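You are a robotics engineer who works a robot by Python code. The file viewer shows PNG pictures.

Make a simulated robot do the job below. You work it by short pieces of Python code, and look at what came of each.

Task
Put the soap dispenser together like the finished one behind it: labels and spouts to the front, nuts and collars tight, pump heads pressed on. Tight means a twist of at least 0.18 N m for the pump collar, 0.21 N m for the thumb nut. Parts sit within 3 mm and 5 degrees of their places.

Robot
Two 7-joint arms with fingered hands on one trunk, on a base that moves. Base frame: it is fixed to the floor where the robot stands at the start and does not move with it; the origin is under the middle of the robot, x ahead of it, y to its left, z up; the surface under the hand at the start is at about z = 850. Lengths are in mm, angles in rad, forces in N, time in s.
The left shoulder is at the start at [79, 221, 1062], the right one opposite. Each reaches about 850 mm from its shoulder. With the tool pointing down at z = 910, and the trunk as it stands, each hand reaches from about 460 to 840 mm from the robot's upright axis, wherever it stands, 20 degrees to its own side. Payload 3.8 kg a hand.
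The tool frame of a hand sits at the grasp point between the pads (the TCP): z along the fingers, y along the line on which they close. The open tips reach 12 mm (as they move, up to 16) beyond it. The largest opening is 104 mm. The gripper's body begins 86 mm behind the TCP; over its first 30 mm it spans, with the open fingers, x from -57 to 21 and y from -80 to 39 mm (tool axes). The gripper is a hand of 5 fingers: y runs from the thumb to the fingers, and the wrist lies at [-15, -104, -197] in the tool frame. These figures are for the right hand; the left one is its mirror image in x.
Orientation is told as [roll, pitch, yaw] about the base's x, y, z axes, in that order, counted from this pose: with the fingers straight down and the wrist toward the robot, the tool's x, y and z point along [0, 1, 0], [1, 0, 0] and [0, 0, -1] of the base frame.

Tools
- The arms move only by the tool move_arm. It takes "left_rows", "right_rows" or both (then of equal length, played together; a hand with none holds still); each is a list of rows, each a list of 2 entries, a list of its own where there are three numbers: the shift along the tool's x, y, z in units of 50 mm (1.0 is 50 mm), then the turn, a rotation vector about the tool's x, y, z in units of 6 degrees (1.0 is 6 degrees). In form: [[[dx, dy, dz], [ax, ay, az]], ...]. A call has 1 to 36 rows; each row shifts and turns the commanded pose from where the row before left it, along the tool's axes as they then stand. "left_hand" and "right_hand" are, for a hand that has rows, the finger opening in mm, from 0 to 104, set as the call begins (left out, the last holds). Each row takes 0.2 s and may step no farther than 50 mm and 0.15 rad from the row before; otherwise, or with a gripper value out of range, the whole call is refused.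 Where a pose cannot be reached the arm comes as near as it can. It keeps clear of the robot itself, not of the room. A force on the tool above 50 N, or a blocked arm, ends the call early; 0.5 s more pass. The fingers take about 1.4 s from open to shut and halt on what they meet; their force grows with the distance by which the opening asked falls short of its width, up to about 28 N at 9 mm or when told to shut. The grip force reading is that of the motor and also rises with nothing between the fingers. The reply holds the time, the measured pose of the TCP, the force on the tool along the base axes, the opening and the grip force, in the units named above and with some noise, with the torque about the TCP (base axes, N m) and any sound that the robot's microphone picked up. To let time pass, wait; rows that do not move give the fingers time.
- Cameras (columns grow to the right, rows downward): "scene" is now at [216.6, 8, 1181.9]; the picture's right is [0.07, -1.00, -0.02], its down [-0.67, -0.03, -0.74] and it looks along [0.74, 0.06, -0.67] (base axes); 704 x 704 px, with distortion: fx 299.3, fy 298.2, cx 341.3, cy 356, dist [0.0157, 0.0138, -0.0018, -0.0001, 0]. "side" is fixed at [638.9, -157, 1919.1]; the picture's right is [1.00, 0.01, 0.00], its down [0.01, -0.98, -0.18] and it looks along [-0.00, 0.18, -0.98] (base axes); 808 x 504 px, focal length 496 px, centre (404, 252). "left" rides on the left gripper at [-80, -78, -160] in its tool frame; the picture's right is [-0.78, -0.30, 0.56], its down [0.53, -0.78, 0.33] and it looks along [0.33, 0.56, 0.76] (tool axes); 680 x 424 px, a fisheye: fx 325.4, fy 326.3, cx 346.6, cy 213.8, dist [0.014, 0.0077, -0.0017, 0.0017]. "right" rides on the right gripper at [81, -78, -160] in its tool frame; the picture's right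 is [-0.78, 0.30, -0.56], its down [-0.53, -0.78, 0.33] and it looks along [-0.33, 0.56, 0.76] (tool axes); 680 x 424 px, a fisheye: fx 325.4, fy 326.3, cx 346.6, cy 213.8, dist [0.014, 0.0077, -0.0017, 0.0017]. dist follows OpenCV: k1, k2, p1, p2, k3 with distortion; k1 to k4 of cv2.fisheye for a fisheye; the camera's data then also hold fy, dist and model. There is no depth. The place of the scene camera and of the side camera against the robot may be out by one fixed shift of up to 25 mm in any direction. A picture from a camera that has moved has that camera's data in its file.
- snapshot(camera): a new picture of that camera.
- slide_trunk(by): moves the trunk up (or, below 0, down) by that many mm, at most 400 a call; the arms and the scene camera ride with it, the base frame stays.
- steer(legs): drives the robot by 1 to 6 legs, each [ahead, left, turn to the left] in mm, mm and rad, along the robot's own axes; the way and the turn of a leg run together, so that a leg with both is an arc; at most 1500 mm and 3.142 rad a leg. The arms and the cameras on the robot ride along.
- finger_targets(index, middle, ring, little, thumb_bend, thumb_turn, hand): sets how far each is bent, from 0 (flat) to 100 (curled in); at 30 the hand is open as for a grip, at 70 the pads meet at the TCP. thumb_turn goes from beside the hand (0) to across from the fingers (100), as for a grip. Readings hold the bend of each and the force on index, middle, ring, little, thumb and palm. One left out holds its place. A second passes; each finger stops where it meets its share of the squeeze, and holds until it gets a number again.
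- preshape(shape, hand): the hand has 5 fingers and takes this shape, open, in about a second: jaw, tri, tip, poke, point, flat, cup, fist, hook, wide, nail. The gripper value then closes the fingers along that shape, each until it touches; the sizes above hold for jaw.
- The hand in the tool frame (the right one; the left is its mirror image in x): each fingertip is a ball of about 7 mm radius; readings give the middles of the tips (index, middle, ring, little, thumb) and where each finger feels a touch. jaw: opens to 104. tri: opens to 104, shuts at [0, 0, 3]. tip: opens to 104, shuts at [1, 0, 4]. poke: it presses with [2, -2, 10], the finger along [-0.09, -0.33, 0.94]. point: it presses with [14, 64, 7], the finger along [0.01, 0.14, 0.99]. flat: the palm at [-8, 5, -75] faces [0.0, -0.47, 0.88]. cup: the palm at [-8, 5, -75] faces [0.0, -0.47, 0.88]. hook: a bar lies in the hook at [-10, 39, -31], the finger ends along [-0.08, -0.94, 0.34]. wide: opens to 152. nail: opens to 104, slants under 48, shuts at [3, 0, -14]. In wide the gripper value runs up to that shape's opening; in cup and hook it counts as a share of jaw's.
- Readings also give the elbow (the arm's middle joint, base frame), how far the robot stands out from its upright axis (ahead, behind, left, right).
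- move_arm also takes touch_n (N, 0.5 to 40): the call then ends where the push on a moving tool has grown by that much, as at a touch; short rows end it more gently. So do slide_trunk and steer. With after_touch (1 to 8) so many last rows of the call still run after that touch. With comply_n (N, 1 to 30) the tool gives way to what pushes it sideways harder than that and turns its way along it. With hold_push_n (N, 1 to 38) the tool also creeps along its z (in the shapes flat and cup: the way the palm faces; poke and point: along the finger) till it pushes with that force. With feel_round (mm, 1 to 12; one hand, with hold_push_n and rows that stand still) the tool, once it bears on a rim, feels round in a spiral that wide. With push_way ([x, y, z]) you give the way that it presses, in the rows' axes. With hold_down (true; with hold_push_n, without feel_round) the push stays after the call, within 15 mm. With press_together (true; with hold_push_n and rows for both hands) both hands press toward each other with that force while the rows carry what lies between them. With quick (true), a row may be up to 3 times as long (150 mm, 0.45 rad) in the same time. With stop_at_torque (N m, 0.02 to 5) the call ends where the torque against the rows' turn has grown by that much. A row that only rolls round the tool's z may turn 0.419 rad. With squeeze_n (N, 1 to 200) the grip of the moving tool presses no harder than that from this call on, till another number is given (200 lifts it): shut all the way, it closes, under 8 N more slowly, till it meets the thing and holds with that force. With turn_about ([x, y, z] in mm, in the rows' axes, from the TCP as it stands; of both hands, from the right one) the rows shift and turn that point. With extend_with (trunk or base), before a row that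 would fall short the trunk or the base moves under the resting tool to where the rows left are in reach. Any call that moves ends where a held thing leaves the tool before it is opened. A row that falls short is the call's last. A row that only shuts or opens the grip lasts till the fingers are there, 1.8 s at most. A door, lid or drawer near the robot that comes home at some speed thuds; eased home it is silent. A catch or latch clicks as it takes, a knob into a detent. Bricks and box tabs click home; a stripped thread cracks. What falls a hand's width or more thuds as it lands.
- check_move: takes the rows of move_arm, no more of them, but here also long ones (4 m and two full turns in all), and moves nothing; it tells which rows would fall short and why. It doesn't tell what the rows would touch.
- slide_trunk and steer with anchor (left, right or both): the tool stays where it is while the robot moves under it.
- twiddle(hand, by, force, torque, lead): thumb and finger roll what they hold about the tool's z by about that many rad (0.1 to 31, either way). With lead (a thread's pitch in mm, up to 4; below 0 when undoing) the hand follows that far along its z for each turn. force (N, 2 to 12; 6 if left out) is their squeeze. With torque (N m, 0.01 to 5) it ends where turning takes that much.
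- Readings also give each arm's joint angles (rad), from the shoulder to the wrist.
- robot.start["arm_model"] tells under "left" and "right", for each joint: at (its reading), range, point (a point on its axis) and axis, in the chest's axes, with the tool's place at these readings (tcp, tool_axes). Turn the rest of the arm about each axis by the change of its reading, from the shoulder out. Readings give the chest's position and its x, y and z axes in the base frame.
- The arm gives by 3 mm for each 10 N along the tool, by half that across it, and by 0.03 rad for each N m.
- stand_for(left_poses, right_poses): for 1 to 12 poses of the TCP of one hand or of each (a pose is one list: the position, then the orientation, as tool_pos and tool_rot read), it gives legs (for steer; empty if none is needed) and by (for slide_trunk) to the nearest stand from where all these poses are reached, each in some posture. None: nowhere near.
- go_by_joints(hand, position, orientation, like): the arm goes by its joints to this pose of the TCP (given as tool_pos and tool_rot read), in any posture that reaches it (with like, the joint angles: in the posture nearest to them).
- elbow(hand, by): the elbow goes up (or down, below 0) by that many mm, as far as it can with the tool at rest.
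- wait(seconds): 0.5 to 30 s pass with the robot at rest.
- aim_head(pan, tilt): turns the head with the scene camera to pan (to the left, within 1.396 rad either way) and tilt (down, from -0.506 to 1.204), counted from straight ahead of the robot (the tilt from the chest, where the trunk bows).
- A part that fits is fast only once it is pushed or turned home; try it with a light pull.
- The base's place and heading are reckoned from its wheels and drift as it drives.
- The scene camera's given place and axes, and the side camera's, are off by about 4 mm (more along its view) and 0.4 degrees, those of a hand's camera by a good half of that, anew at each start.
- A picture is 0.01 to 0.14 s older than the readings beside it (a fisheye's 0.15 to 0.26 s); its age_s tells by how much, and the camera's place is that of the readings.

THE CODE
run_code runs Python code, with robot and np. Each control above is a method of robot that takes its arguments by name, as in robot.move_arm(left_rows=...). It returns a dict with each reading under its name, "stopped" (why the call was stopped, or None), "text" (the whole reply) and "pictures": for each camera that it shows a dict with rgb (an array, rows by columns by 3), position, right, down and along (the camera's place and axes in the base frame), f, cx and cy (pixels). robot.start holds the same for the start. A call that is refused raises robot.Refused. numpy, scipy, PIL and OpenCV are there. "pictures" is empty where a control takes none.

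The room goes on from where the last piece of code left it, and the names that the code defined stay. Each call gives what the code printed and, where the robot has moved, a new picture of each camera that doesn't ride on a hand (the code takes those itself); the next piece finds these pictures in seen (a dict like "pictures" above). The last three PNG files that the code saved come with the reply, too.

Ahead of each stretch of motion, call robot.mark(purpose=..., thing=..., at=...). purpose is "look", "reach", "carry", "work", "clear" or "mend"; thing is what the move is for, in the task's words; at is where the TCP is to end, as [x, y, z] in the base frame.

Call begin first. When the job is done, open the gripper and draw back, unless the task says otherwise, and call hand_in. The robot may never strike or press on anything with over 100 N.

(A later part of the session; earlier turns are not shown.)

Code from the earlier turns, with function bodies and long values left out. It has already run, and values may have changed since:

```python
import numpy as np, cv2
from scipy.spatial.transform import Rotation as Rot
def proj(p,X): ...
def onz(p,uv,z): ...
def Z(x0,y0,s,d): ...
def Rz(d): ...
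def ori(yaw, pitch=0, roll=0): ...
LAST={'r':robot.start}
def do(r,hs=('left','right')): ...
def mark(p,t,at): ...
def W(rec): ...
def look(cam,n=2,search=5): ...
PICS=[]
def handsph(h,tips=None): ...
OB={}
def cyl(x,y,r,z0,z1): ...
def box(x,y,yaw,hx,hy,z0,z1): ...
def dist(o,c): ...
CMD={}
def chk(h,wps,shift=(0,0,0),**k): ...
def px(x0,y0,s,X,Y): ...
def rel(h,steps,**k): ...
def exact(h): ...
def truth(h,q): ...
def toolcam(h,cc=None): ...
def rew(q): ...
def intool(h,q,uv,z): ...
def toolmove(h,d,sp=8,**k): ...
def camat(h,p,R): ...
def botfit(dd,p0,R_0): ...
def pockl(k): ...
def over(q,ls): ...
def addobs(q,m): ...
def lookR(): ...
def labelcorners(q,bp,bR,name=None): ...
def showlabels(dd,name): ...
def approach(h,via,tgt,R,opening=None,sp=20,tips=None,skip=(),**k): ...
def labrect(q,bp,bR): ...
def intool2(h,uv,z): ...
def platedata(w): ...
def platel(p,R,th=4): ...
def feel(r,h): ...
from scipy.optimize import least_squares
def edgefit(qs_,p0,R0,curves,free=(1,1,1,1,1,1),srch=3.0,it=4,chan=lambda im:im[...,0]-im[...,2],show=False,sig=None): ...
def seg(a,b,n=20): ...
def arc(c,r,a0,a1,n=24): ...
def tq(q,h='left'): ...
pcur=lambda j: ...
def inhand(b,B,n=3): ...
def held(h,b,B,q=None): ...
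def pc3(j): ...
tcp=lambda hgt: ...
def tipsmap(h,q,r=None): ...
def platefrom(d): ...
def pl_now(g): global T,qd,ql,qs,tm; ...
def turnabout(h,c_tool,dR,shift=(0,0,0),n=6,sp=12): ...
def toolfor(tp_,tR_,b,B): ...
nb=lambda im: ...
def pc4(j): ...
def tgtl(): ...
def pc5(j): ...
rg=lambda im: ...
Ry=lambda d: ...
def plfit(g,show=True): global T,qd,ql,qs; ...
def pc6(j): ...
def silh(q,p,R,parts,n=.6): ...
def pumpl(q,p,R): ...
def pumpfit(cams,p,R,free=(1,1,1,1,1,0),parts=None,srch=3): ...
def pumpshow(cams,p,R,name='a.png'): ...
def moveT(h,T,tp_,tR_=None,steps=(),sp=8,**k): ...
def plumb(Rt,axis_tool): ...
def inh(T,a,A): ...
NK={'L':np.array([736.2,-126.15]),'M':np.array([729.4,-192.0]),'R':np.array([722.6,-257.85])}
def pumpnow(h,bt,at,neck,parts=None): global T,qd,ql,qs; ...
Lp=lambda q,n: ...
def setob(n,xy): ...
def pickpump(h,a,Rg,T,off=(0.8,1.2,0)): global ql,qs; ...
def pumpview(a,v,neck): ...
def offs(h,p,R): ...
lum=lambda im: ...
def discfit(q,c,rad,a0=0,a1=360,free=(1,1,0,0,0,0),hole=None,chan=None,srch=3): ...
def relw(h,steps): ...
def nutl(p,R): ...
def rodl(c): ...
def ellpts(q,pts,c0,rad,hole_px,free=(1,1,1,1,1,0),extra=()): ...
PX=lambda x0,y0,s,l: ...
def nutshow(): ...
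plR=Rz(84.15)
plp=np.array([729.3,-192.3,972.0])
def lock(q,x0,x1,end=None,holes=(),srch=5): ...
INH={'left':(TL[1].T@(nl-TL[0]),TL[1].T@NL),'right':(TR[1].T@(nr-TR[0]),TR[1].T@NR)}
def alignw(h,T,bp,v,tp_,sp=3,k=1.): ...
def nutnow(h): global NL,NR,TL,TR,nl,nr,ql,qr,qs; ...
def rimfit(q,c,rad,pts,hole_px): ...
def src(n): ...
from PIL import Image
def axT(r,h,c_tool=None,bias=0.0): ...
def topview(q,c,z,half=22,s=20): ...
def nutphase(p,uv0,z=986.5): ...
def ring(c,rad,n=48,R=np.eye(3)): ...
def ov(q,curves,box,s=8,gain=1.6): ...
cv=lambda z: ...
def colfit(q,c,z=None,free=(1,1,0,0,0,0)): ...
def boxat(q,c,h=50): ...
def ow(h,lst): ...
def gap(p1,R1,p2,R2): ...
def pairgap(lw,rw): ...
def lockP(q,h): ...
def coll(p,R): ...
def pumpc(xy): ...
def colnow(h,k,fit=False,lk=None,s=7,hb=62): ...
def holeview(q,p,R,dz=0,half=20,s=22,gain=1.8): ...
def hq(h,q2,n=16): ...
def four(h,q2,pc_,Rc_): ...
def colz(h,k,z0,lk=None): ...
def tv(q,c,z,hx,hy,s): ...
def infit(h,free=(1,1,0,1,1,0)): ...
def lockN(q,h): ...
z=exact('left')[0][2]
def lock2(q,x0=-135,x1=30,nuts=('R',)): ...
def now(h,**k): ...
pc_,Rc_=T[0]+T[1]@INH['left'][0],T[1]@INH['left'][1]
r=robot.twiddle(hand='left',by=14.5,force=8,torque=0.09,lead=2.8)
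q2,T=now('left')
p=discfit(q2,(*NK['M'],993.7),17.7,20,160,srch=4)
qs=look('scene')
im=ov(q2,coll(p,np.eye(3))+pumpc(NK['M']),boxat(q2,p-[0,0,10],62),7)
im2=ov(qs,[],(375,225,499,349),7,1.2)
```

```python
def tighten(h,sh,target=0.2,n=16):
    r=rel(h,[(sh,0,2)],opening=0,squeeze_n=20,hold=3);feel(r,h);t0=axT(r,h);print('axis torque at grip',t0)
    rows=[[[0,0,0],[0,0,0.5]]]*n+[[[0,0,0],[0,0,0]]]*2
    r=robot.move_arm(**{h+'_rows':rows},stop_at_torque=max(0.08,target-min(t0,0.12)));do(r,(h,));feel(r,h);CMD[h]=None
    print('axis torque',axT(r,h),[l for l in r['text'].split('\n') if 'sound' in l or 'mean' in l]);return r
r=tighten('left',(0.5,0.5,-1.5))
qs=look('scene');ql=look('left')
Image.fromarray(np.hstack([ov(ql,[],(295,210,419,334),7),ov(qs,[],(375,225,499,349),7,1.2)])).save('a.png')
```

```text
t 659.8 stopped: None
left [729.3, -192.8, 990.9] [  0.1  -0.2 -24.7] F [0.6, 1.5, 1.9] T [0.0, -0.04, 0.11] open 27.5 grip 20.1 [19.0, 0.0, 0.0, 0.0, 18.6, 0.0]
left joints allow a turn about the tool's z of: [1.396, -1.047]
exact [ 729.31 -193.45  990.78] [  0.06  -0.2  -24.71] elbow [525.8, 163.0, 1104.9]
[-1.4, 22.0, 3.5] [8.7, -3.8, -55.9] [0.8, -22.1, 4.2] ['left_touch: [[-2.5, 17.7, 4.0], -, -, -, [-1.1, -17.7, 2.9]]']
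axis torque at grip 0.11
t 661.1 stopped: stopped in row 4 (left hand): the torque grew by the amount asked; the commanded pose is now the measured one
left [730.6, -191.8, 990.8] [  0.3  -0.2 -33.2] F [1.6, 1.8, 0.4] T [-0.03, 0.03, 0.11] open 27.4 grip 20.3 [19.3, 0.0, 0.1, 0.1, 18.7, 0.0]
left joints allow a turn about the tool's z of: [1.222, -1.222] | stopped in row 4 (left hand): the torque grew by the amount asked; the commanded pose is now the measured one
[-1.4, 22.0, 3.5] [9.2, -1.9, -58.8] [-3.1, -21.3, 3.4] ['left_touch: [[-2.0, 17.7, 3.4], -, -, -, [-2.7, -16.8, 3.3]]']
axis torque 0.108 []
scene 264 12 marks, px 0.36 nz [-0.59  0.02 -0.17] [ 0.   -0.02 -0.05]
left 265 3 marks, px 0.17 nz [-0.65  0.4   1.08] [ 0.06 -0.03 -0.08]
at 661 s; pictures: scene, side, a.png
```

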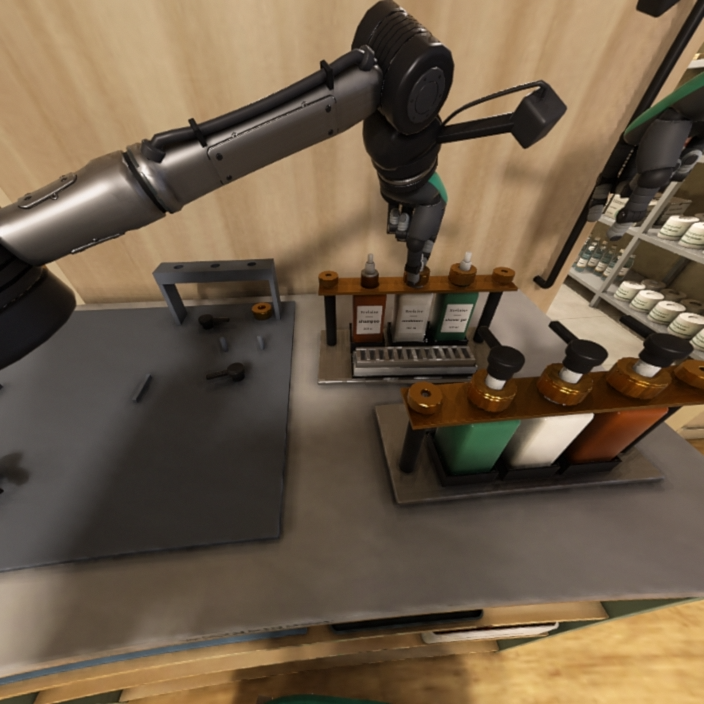

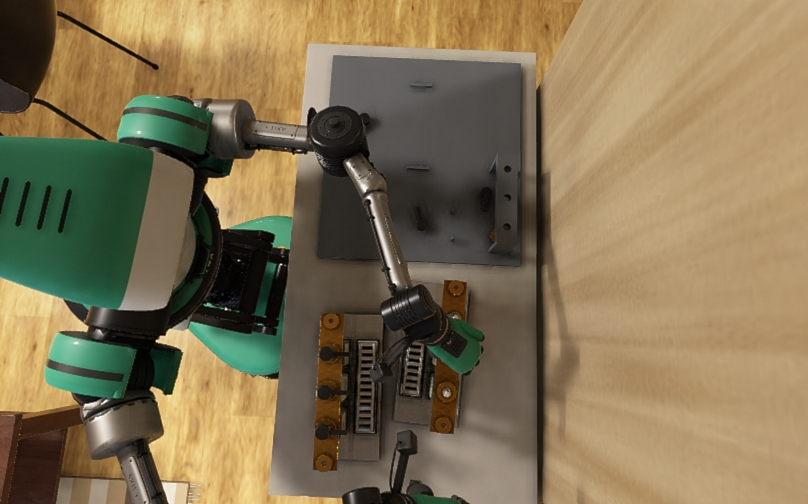

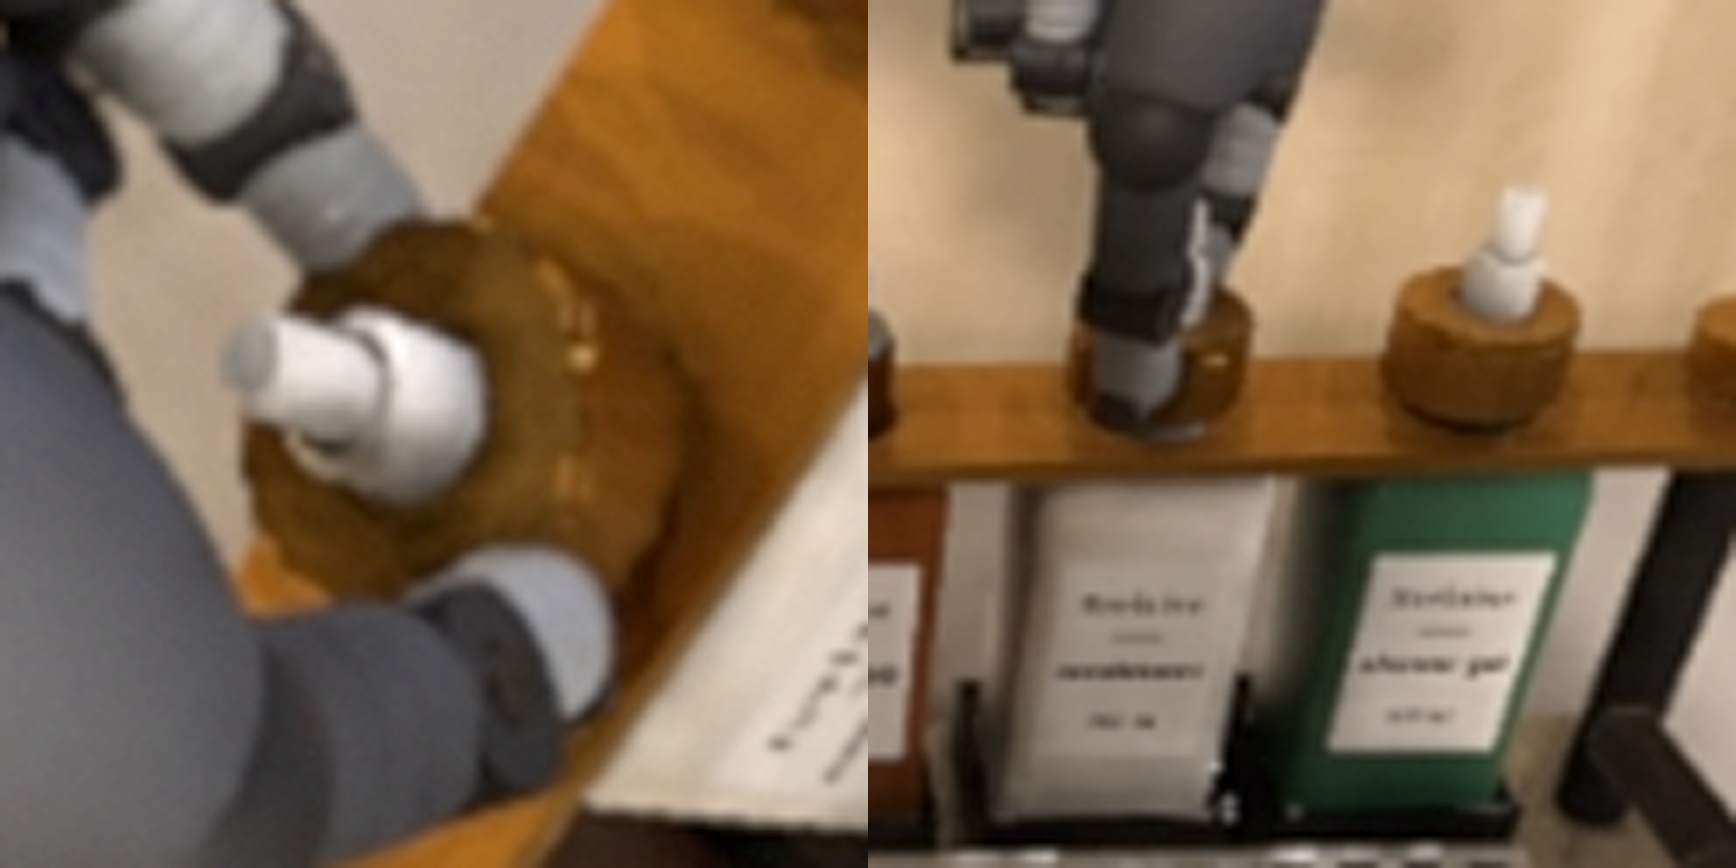

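```python
def more(h,dt,n=14,st=0.45):
    rows=[[[0,0,0],[0,0,st]]]*n+[[[0,0,0],[0,0,0]]]*2
    r=robot.move_arm(**{h+'_rows':rows},stop_at_torque=dt);do(r,(h,));feel(r,h);CMD[h]=None
    print('axis torque',axT(r,h),[l for l in r['text'].split('\n') if 'sound' in l or 'mean' in l]);return r
r=more('left',0.14)
```

```text
t 663.2 stopped: stopped in row 5 (left hand): the torque grew by the amount asked; the commanded pose is now the measured one
left [731.0, -191.6, 990.9] [  0.7  -0.1 -43.8] F [0.7, 1.1, -0.7] T [0.01, 0.01, 0.26] open 26.3 grip 20.0 [20.0, 0.0, 0.0, 0.0, 20.8, 0.0]
left joints allow a turn about the tool's z of: [1.047, -1.396] | stopped in row 5 (left hand): the torque grew by the amount asked; the commanded pose is now the measured one
[-1.4, 20.9, 3.4] [9.2, -1.9, -58.8] [-3.2, -20.4, 2.3] ['left_touch: [[-1.3, 17.9, 4.0], -, -, -, [-2.9, -15.9, 3.1]]']
axis torque 0.26 []
at 663 s; pictures: scene, side
```

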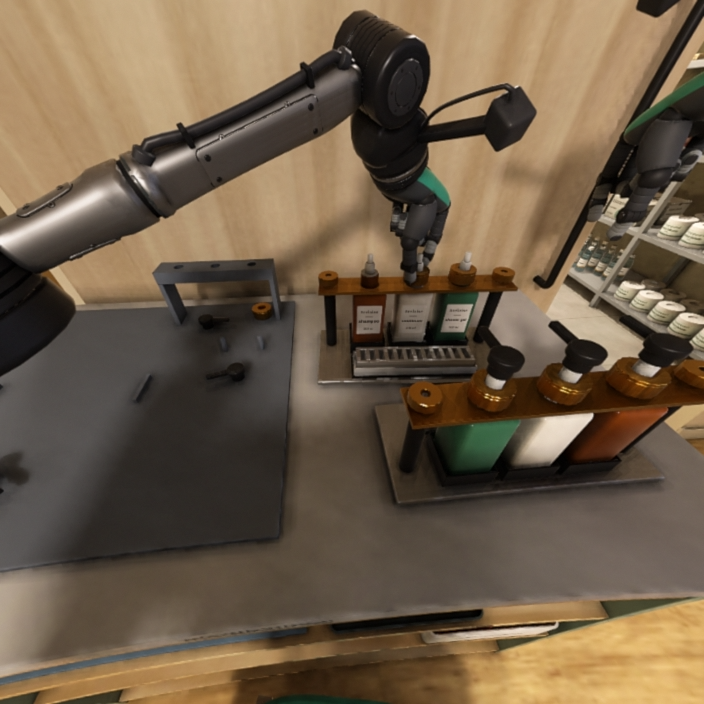

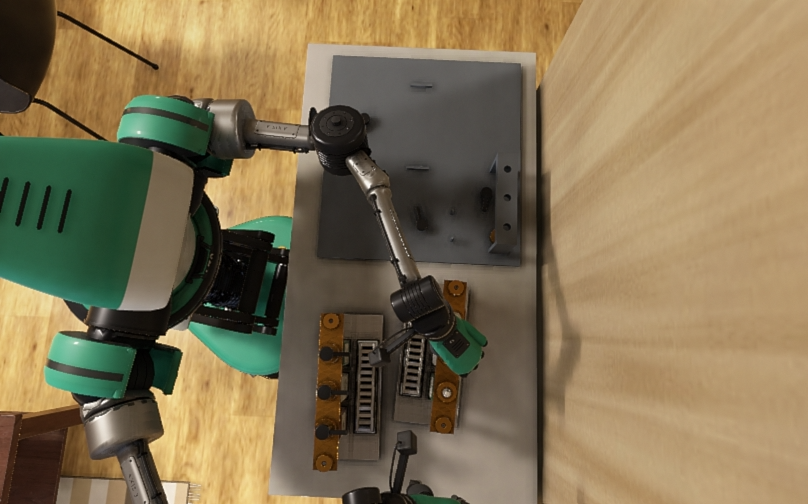

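```python
print(OB['rack']);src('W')
def Wq(i): 
    o=W(PICS[i]);return o
q219=Wq(219);q236=Wq(236);q229=Wq(229);q228=Wq(228)
def rackpts(v):
    cx,cy,yw,L,w,zt,zu,t=v;D=Rz(yw);f=lambda a,b,z:np.array([cx,cy,0])+D@[a,b,z]
    return dict(TBL=f(w,L,zt),TBR=f(w,-L,zt),TFR=f(-w,-L,zt),TFL=f(-w,L,zt),UFL=f(-w,L-t,zu),UFR=f(-w,-L+t,zu),BFLo=f(-w,L,858.7),BFLi=f(-w,L-t,858.7),BBLi=f(w,L-t,858.7),BFRi=f(-w,-L+t,858.7),BFRo=f(-w,-L,858.7),BBRo=f(w,-L,858.7),UBR=f(w,-L+t,zu))
def rackl(v):
    cx,cy,yw,L,w,zt,zu,t=v;D=Rz(yw);f=lambda a,b,z:np.array([cx,cy,0])+D@[a,b,z];o=[]
    prof=[(L,858.7),(L,zt),(-L,zt),(-L,858.7),(-L+t,858.7),(-L+t,zu),(L-t,zu),(L-t,858.7),(L,858.7)]
    for a in (-w,w):
        for (b1,z1),(b2,z2) in zip(prof[:-1],prof[1:]): o.append(np.linspace(f(a,b1,z1),f(a,b2,z2),12))
    for b,z in prof[:-1]: o.append(np.linspace(f(-w,b,z),f(w,b,z),6))
    return o
obs=[(q219,Z(140,240,8,dict(TBL=(188,215),TBR=(1074,183),TFR=(1087,255),TFL=(120,296),UFL=(201,386),UFR=(1040,352),BFLo=(305,707),BFLi=(342,705),BBLi=(392,617),BFRi=(1098,665),BFRo=(1133,663)))),
     (q236,Z(0,0,2,dict(TFR=(193,922-848),TBR=(248,885-848),BFRo=(195,1048-848),BBRo=(241,1012-848),UFR=(181,945-848))))]
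def res(v):
    P=rackpts(v);return np.concatenate([proj(q,P[k])[0]-u for q,d in obs for k,u in d.items()])
s=least_squares(res,[847,116,-1.8,95,21,964,940,8],loss='soft_l1');RK=s.x;print(RK,np.abs(s.fun).mean())
qd=look('side')
c3=np.array([846.3,55.3,877.5]);cc=[ring(c3,17.8),ring(c3,7.6)]
a=ov(q219,rackl(RK)+cc,(145,250,295,345),6);b=ov(q236,rackl(RK)+cc,(0,0,150,110),6,2.5);c=ov(q229,rackl(RK)+cc,(400,10,580,190),5,2.5);d=ov(qd,rackl(RK)+cc,(440,140,560,270),7,1.5)
cv_=np.zeros((1570,1800,3),np.uint8);cv_[:570,:900]=a;cv_[:660,900:]=b;cv_[660:1560,:900]=c;cv_[660:1570,900:1740]=d
Image.fromarray(cv_).save('a.png')
```

```text
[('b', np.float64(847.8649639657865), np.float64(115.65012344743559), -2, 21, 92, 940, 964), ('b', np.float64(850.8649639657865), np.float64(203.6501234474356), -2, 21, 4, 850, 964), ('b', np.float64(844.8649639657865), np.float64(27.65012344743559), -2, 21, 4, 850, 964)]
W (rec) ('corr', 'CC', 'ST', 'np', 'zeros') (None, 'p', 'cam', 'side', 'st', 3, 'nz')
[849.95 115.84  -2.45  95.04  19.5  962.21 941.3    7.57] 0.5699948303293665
at 663 s; pictures: a.png
```

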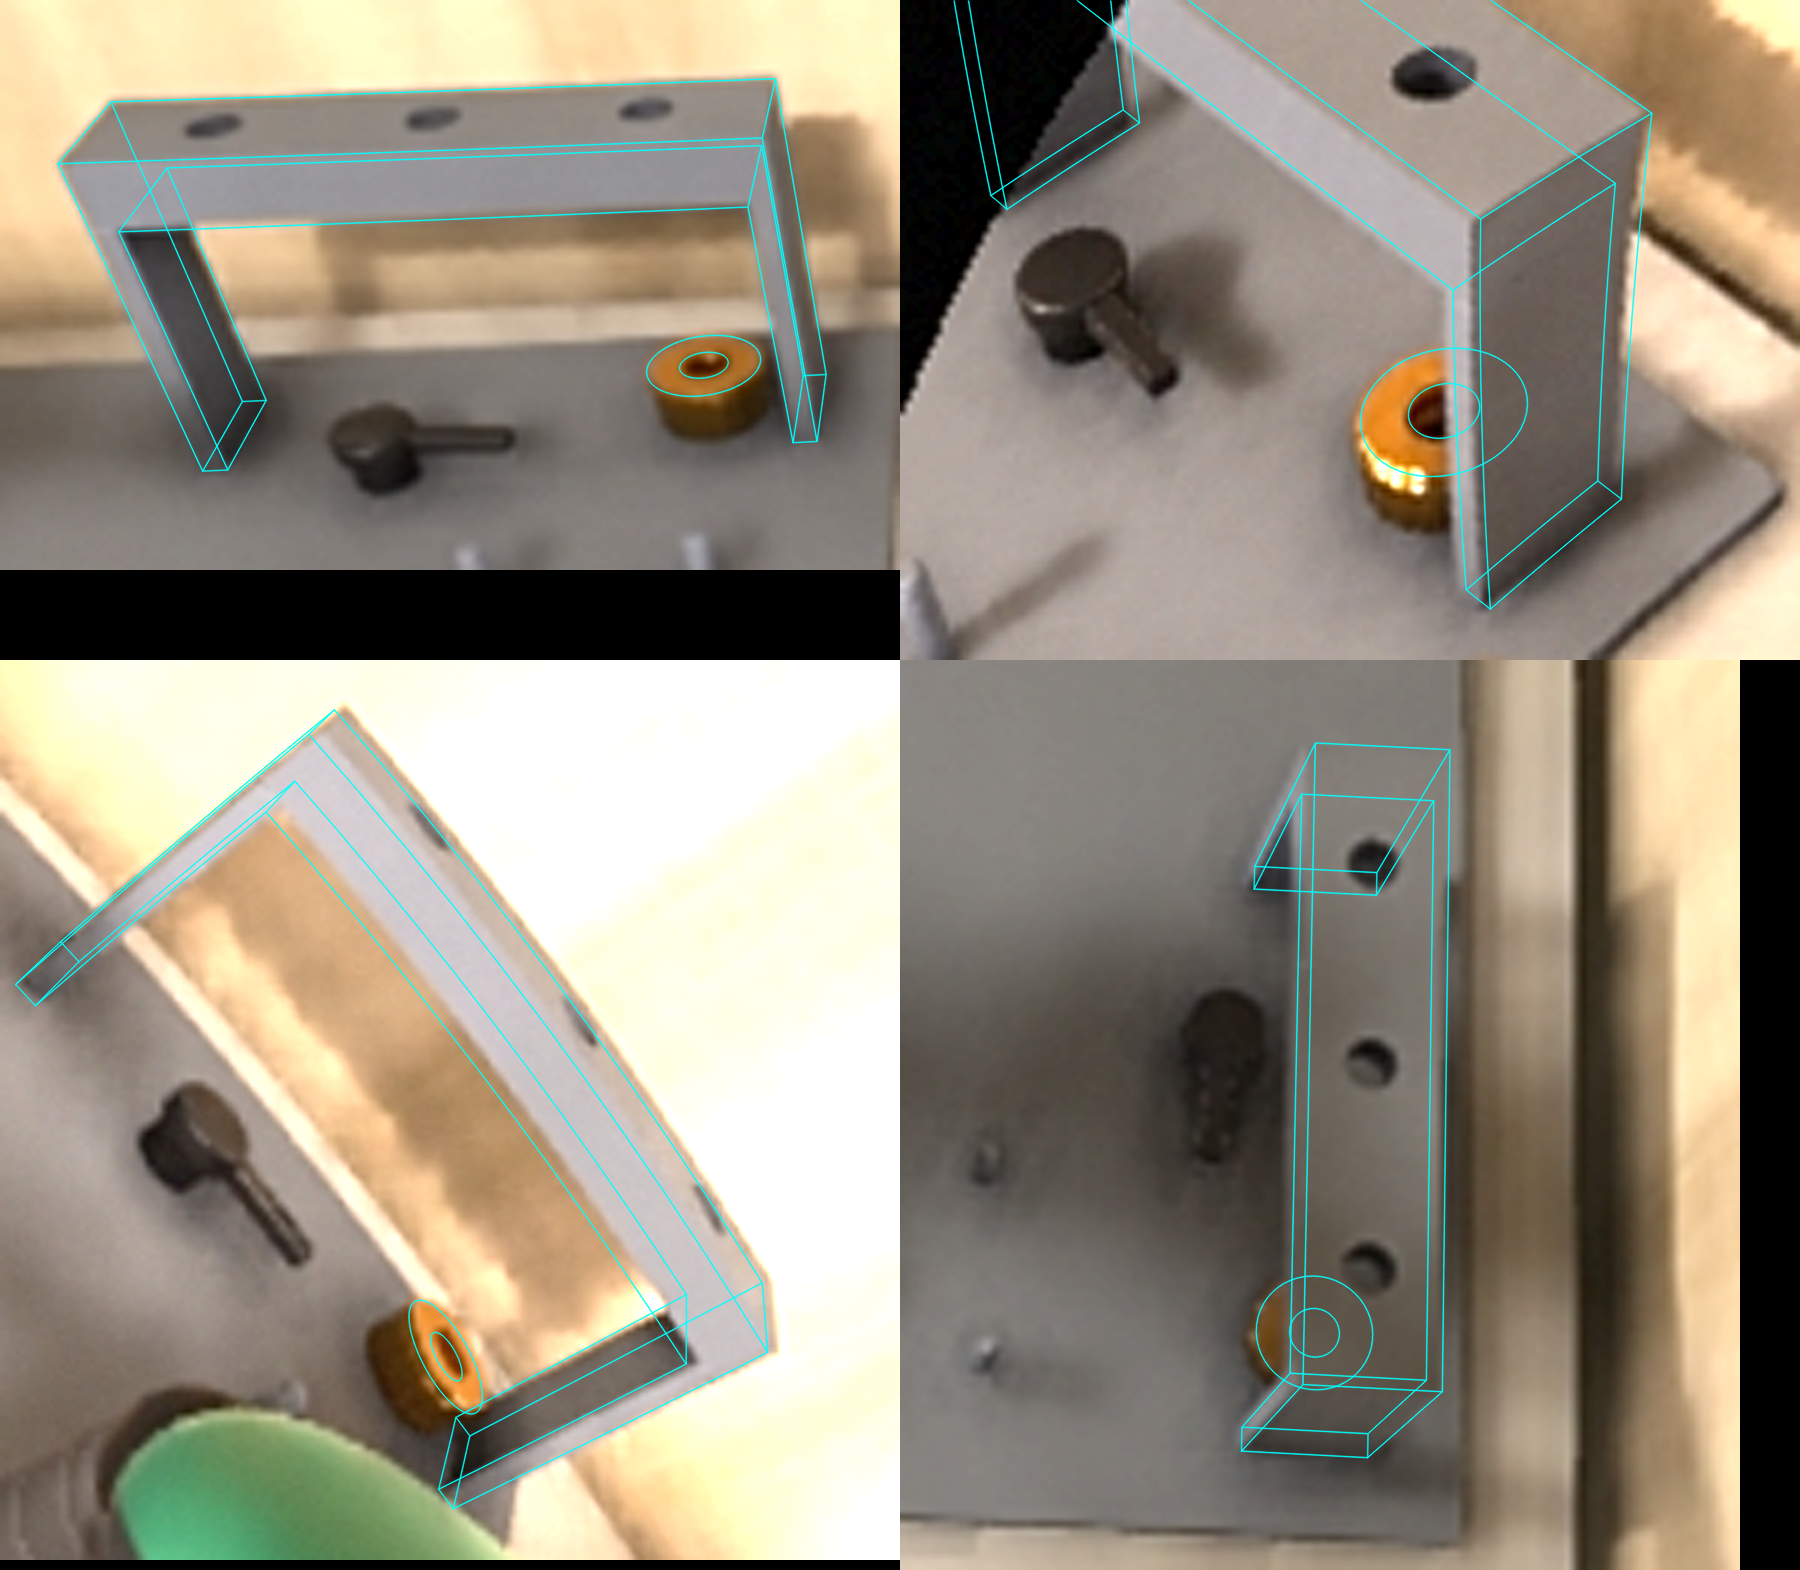

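```python
RK=np.array([847.8,116,-2.1,95,20.2,964,942,7.7])
def sphov(q,h,T,tips,box,s=5,gain=1.3):
    S,rr=handsph(h,tips);X=S@T[1].T+T[0];cs=[]
    for x,r_ in zip(X,rr):
        d=x-q['position'];d/=np.linalg.norm(d);u=np.cross(d,[0,0,1.]);u/=np.linalg.norm(u);v=np.cross(d,u)
        a=np.linspace(0,2*np.pi,30);cs.append(x+r_*(np.outer(np.cos(a),u)+np.outer(np.sin(a),v)))
    return ov(q,cs,box,s,gain)
r=LAST['r'];qs=look('scene');ql=look('left');qr=look('right')
TL=truth('left',ql);TR=truth('right',qr)
tl=np.array(r['left_fingertips']);tr=np.array(r['right_fingertips']);print(tl,tr)
a=sphov(qs,'left',TL,tl,(340,80,520,300),4);b=sphov(qs,'right',TR,tr,(524,60,704,280),4)
c=sphov(ql,'left',TL,tl,(100,120,460,400),4)
Image.fromarray(np.vstack([np.hstack([a,b]),c])).save('a.png')
```

```text
scene 267 12 marks, px 0.39 nz [-0.41 -0.08 -0.16] [ 0.02 -0.02 -0.03]
left 268 4 marks, px 0.20 nz [-0.19 -0.23  0.23] [ 0.01 -0.02 -0.13]
right 269 4 marks, px 1.77 nz [0.63 0.8  0.5 ] [ 0.03 -0.04  0.02]
[[ -1.4  20.9   3.4]
 [  9.2  -1.9 -58.8]
 [ 25.1  -4.1 -64.6]
 [ 37.1  -4.3 -70.3]
 [ -3.2 -20.4   2.3]] [[  0.3  30.2   3.4]
 [ -9.2  -4.1 -47.3]
 [-25.1  -6.8 -54.2]
 [-35.9  -8.5 -62. ]
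 [ -0.8 -32.    2.8]]
at 663 s; pictures: a.png
```

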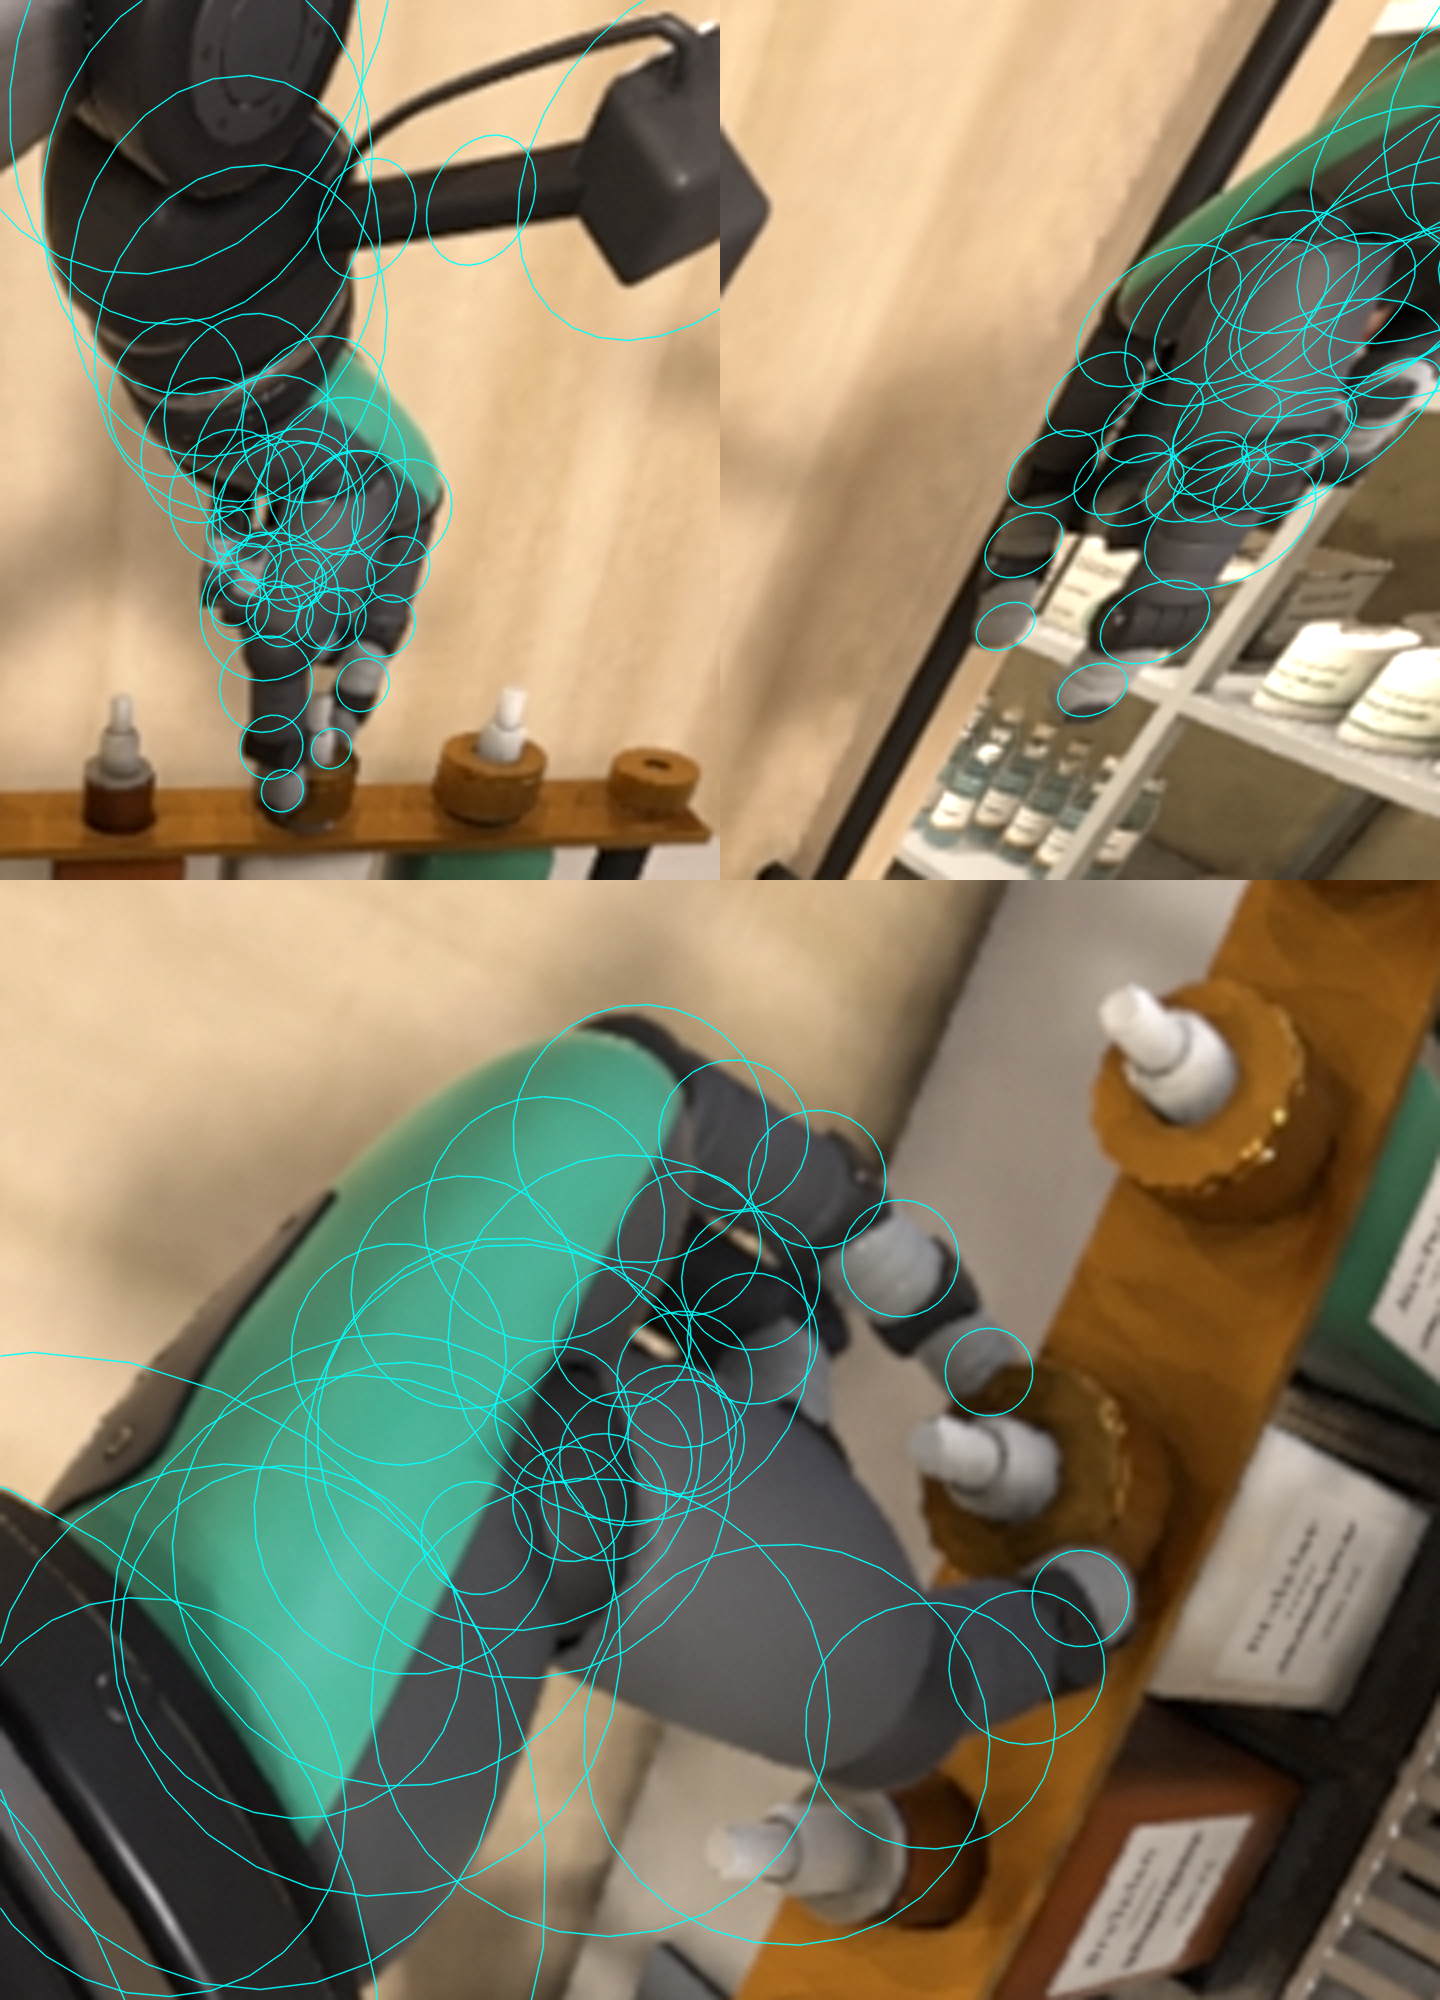

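```python
_hs0=globals().get('_hs0',handsph)
def handsph(h,tips=None):
    S,rr=_hs0(h,tips);m=1 if h=='left' else -1
    ex=[(m*x,y,z) for x,y,z in [(-5,8,-92),(-4,-10,-107),(-1,-28,-122),(15,8,-93),(15,-10,-109),(15,-28,-124),(38,8,-91),(36,-10,-106)]]
    return np.vstack([S,ex]),np.r_[rr,[17]*len(ex)]
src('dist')
D=Rz(RK[2]);f=lambda a,b:(np.array([RK[0],RK[1],0])+D@[a,b,0])[:2]
OB['rack']=[box(*f(0,0),RK[2],RK[4],RK[3],RK[6],RK[5]),box(*f(0,RK[3]-RK[7]/2),RK[2],RK[4],RK[7]/2,850,964),box(*f(0,-RK[3]+RK[7]/2),RK[2],RK[4],RK[7]/2,850,964)]
# peg heights from the scene picture
for u in [(665,820),(966,802)]:
    uv=px(140,240,8,*u);print([np.round(np.array(onz(q219,uv,z)).ravel(),1) for z in (880,885,890)])
for u in [(700,905),(983,890)]:
    print(np.round(np.array(onz(q219,px(140,240,8,*u),858.7)).ravel(),1))
```

```text
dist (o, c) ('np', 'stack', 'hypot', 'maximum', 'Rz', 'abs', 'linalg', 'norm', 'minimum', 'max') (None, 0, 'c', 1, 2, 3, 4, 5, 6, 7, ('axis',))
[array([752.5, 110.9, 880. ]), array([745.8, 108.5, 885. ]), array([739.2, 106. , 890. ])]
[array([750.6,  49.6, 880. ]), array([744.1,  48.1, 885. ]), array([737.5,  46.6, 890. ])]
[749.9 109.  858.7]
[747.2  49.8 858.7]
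at 663 s; pictures: none, as the robot has not moved
```

```python
OB['pegs']=[cyl(749,109,4.5,850,885),cyl(746.5,49.3,4.5,850,885)]
OB['head3']=[cyl(821,151,13,850,879),box(820,122,0,4.5,18,866,879)]
OB['head1']=[cyl(681,79,13,850,879),box(676,107,10,4.5,18,866,879)]
OB['nuts']=[cyl(742.6,-68,14.5,970,987),cyl(716.8,-316.3,14.5,970,987)]
for k in 'MR': OB['c'+k]=[cyl(*NK[k],18.5,972,995)]
def tipsL(o): 
    y=o/2+7;return np.array([[0,y,4],[9,-3,-48],[25,-7,-56],[36,-8,-62],[0,-y-0.5,3.3]])
def Rt(yaw,tau,phi=0): return ori(yaw)@Rot.from_euler('x',phi,degrees=True).as_matrix()@Rot.from_euler('y',tau,degrees=True).as_matrix()
print('tool z for tau=45, yaw 90',Rt(90,45)[:,2],'tool x',Rt(90,45)[:,0])
def clr(p,R,o,names=('rack','pegs','head3','head1','nuts','plate','pL','wall','orange'),det=False):
    S,rr=handsph('left',tipsL(o));X=S@R.T+p;out={}
    for n in names:
        for i,ob in enumerate(OB[n]):
            d=dist(ob,X)-rr;out[n+str(i)]=(round(float(d.min()),1),int(d.argmin()))
    d=X[:,2]-rr-858.7;tipm=np.linalg.norm(S[:,[0,2]]-[0,3.6],axis=1)<3;d[tipm]+=6
    out['mat']=(round(float(d.min()),1),int(d.argmin()))
    return out if det else min(v[0] for v in out.values())
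c3=np.array([845.5,55.3]);res_=[]
for yaw in range(-20,101,5):
    for tau in range(-75,76,5):
        for phi in (-12,-6,0,6,12):
            R=Rt(yaw,tau,phi);p=np.r_[c3,871]-R@[0,0,3.6]
            res_.append((clr(p,R,43),yaw,tau,phi))
res_.sort(reverse=True);print(res_[:25])
b=res_[0];R=Rt(*b[1:]);print(sorted(clr(np.r_[c3,871]-R@[0,0,3.6],R,43,det=True).items(),key=lambda x:x[1])[:6])
```

```text
tool z for tau=45, yaw 90 [-0.71  0.   -0.71] tool x [-0.71  0.    0.71]
[(-1.4, 15, 65, 12), (-3.8, 20, 60, 0), (-4.0, 20, 65, 12), (-4.5, 10, 60, 12), (-4.8, 55, -40, -12), (-4.8, 15, 60, 6), (-4.9, 10, 65, 12), (-5.0, 25, -50, -6), (-5.2, 25, -50, -12), (-5.2, 20, -50, -12), (-5.4, 60, -50, -12), (-5.4, 25, 60, 0), (-5.5, 60, -35, -12), (-5.5, 60, -40, -12), (-5.5, 60, -45, -12), (-5.7, 55, -45, -12), (-5.8, 15, 60, 12), (-5.9, 60, -40, -6), (-5.9, 60, -45, -6), (-6.0, 60, -40, 0), (-6.0, 55, -45, -6), (-6.0, 20, 60, 6), (-6.1, 25, 60, 6), (-6.4, 65, -50, 12), (-6.4, 55, -50, -12)]
[('rack2', (-1.4, 40)), ('rack0', (1.2, 13)), ('mat', (1.3, 20)), ('plate0', (11.0, 0)), ('orange0', (12.0, 0)), ('wall0', (12.7, 17))]
at 663 s; pictures: none, as the robot has not moved
```

```python
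OB['col3']=[cyl(*c3,18,850,877)]
S_,r_=handsph('left',tipsL(30));print([(i,np.round(s).tolist(),x) for i,(s,x) in enumerate(zip(S_,r_)) if s[2]>-45])
def clr2(p,R,o,tipi,det=False,names=('rack','pegs','head3','head1','nuts','plate','pL','wall','orange'),col=None):
    tp=tipsL(o);S,rr=handsph('left',tp);X=S@R.T+p;out={}
    for n in names:
        for i,ob in enumerate(OB[n]):
            d=dist(ob,X)-rr;out[n+str(i)]=(round(float(d.min()),1),int(d.argmin()))
    d=X[:,2]-rr-858.7;out['mat']=(round(float(d.min())+2,1),int(d.argmin()))
    d=dist(col or OB['col3'][0],X)-rr+6;d[np.linalg.norm(S-tp[tipi],axis=1)<1]=99;out['col']=(round(float(d.min()),1),int(d.argmin()))
    return out if det else min(v[0] for v in out.values())
for tipi in (4,0):
    res_=[]
    for o in (2,15,25,40,60,80):
        for yaw in range(10,101,10):
            for tau in range(-65,-19,5):
                for phi in (-30,-20,-10,0,10,20,30):
                    R=Rt(yaw,tau,phi);p=np.r_[c3,881]-R@tipsL(o)[tipi]
                    res_.append((clr2(p,R,o,tipi),o,yaw,tau,phi))
    res_.sort(reverse=True);print(tipi,res_[:16])
    b=res_[0];R=Rt(*b[2:]);print(sorted(clr2(np.r_[c3,881]-R@tipsL(b[1])[tipi],R,b[1],tipi,det=True).items(),key=lambda x:x[1])[:6])
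```

```text
[(24, [-4.0, 40.0, -35.0], np.float64(10.0)), (25, [-2.0, 35.0, -16.0], np.float64(9.0)), (26, [0.0, 22.0, 4.0], np.float64(7.0)), (28, [10.0, 35.0, -38.0], np.float64(10.0)), (29, [9.0, 22.0, -37.0], np.float64(9.0)), (32, [26.0, 27.0, -37.0], np.float64(10.0)), (33, [26.0, 15.0, -39.0], np.float64(9.0)), (36, [40.0, 22.0, -37.0], np.float64(10.0)), (37, [38.0, 10.0, -42.0], np.float64(9.0)), (39, [0.0, -42.0, -41.0], np.float64(14.0)), (40, [0.0, -34.0, -17.0], np.float64(10.0)), (41, [0.0, -22.0, 3.0], np.float64(7.0))]
4 [(5.3, 80, 90, -50, -10), (5.3, 40, 80, -50, -10), (5.1, 80, 90, -40, 0), (5.1, 80, 90, -45, 0), (5.1, 60, 90, -45, 0), (4.6, 80, 90, -55, -20), (4.0, 25, 80, -50, -10), (3.8, 60, 90, -40, 0), (3.7, 60, 80, -50, -10), (3.7, 40, 80, -45, 0), (3.2, 60, 90, -55, -20), (3.1, 40, 80, -55, -10), (3.1, 25, 80, -45, 0), (3.1, 25, 80, -55, -10), (3.1, 2, 70, -50, -20), (3.0, 60, 80, -45, 0)]
[('plate0', (5.3, 0)), ('rack2', (7.9, 39)), ('rack0', (9.4, 24)), ('pegs0', (10.0, 13)), ('col', (12.3, 40)), ('head30', (14.7, 26))]
0 [(14.4, 80, 70, -50, 20), (13.5, 60, 80, -45, 20), (13.2, 80, 80, -45, 30), (12.8, 80, 70, -50, 30), (12.8, 60, 70, -50, 20), (12.4, 80, 80, -45, 20), (12.1, 80, 90, -45, 30), (12.1, 80, 60, -50, 20), (11.8, 40, 80, -45, 10), (11.7, 80, 70, -55, 30), (11.5, 60, 80, -45, 30), (11.1, 80, 70, -45, 10), (11.0, 60, 90, -45, 20), (10.7, 80, 90, -40, 30), (10.7, 60, 80, -45, 10), (10.6, 60, 90, -40, 20)]
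[('pegs1', (14.4, 17)), ('col', (14.6, 25)), ('rack0', (15.3, 23)), ('mat', (17.3, 26)), ('rack2', (19.6, 26)), ('pegs0', (24.2, 17))]
at 663 s; pictures: none, as the robot has not moved
```

```python
cend=np.array([783,68.])
res_=[]
for o in (52,66,80):
    for yaw in range(40,96,5):
        for tau in range(-55,-29,5):
            for phi in (10,15,20,25,30,35):
                R=Rt(yaw,tau,phi);m=[]
                for s in (0,0.33,0.66,1):
                    c=c3+(cend-c3)*s;m.append(clr2(np.r_[c,880.5]-R@tipsL(o)[0],R,o,0,col=cyl(*c,18,850,877)))
                res_.append((min(m),o,yaw,tau,phi))
res_.sort(reverse=True);print(res_[:20])
for yaw in (40,50,60,70,80,90):
    R=ori(yaw);print(yaw,sorted(clr(np.r_[cend,875],R,50,det=True).items(),key=lambda x:x[1])[:3])
```

```text
[(8.8, 80, 60, -50, 30), (7.9, 52, 65, -45, 15), (7.8, 66, 60, -45, 10), (7.8, 52, 65, -45, 10), (7.7, 66, 65, -45, 20), (7.5, 80, 60, -50, 35), (7.5, 66, 65, -50, 30), (7.5, 66, 60, -45, 15), (7.5, 52, 70, -45, 25), (7.1, 80, 65, -45, 30), (7.1, 80, 60, -45, 20), (7.1, 80, 55, -50, 25), (6.9, 80, 60, -45, 25), (6.8, 80, 60, -50, 25), (6.8, 66, 65, -45, 25), (6.7, 80, 55, -50, 30), (6.7, 66, 65, -50, 35), (6.6, 80, 55, -45, 10), (6.6, 80, 55, -50, 20), (6.5, 66, 60, -45, 20)]
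40 [('pegs1', (-1.4, 40)), ('rack0', (3.8, 23)), ('head31', (7.5, 25))]
50 [('pegs1', (3.8, 40)), ('head31', (5.3, 25)), ('rack0', (6.1, 14))]
60 [('head31', (7.1, 25)), ('rack0', (9.0, 14)), ('pegs1', (10.0, 40))]
70 [('mat', (11.3, 26)), ('head31', (11.7, 25)), ('rack0', (12.5, 14))]
80 [('mat', (11.3, 26)), ('rack0', (16.4, 14)), ('head31', (17.6, 25))]
90 [('mat', (11.3, 26)), ('pegs0', (19.2, 32)), ('rack0', (19.7, 8))]
at 663 s; pictures: none, as the robot has not moved
```

```python
O3=52;tI=tipsL(O3)[0]
def tp3(tip,yaw,tau,phi): R=Rt(yaw,tau,phi);return (np.array(tip,float)-R@tI,R)
def rep(seq,cols=None):
    for i in range(len(seq)-1):
        for s in (0,0.5):
            a=np.array(seq[i][0]+list(seq[i][1:]),float);b=np.array(seq[i+1][0]+list(seq[i+1][1:]),float);x=a+(b-a)*s
            p,R=tp3(x[:3],*x[3:]);d=clr2(p,R,O3,0,det=True,col=cyl(x[0],x[1],18,850,877) if cols else None)
            print(np.round(x,0),sorted(d.items(),key=lambda x:x[1])[:3])
A3=[([770,70,960],68,-40,15),([812,58,912],70,-45,16),([838,56,892],70,-45,16),([845.5,55.3,889],70,-45,16),([845.5,55.3,880.5],70,-45,16)]
D3=[([845.5,55.3,880.5],70,-45,16),([825,58,880.5],70,-38,14),([803,63,880.5],73,-27,10),([784,68,880.5],76,-16,6),([784,68,892],78,-8,3)]
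rep(A3);print();rep(D3,True)
pl,Rl=exact('left')
w_=[(pl+[0,0,50],Rl),(np.array([735,-60,1050.]),Rt(0,-10,3))]+[tp3(*a) for a in A3]+[tp3(*a) for a in D3[1:]]+[(np.array([784,68,875.]),ori(80))]
print(chk('left',w_))
```

```text
[770.  70. 960.  68. -40.  15.] [('rack0', (48.9, 26)), ('plate0', (56.5, 41)), ('nuts0', (56.8, 40))]
[791.  64. 936.  69. -42.  16.] [('rack0', (28.2, 26)), ('rack2', (41.0, 26)), ('plate0', (49.2, 40))]
[812.  58. 912.  70. -45.  16.] [('rack0', (18.8, 25)), ('rack2', (24.1, 26)), ('pegs1', (25.0, 36))]
[825.  57. 902.  70. -45.  16.] [('rack0', (13.0, 24)), ('rack2', (20.5, 26)), ('pegs1', (21.4, 36))]
[838.  56. 892.  70. -45.  16.] [('rack0', (9.6, 23)), ('rack2', (19.9, 41)), ('pegs1', (22.7, 37))]
[842.  56. 890.  70. -45.  16.] [('rack0', (6.7, 23)), ('rack2', (19.3, 41)), ('col', (23.7, 25))]
[846.  55. 889.  70. -45.  16.] [('rack0', (4.3, 23)), ('rack2', (19.3, 41)), ('col', (22.0, 25))]
[846.  55. 885.  70. -45.  16.] [('rack0', (7.3, 23)), ('col', (17.8, 25)), ('rack2', (19.3, 41))]

[846.  55. 880.  70. -45.  16.] [('rack0', (10.4, 14)), ('col', (13.5, 25)), ('mat', (16.8, 26))]
[835.  57. 880.  70. -42.  15.] [('rack0', (13.9, 23)), ('col', (14.5, 25)), ('mat', (16.8, 26))]
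[825.  58. 880.  70. -38.  14.] [('pegs1', (12.0, 37)), ('col', (15.4, 25)), ('mat', (16.8, 26))]
[814.  60. 880.  72. -32.  12.] [('pegs1', (11.5, 37)), ('mat', (16.8, 26)), ('col', (16.9, 25))]
[803.  63. 880.  73. -27.  10.] [('pegs1', (13.9, 36)), ('mat', (16.8, 26)), ('col', (18.2, 25))]
[794.  66. 880.  74. -22.   8.] [('mat', (16.8, 26)), ('pegs1', (17.9, 36)), ('col', (19.3, 25))]
[784.  68. 880.  76. -16.   6.] [('mat', (16.8, 26)), ('col', (20.3, 25)), ('pegs1', (23.1, 36))]
[784.  68. 886.  77. -12.   4.] [('mat', (22.5, 26)), ('col', (26.6, 25)), ('pegs1', (29.0, 36))]
every row is in reach |
at 663 s; pictures: scene, side
```

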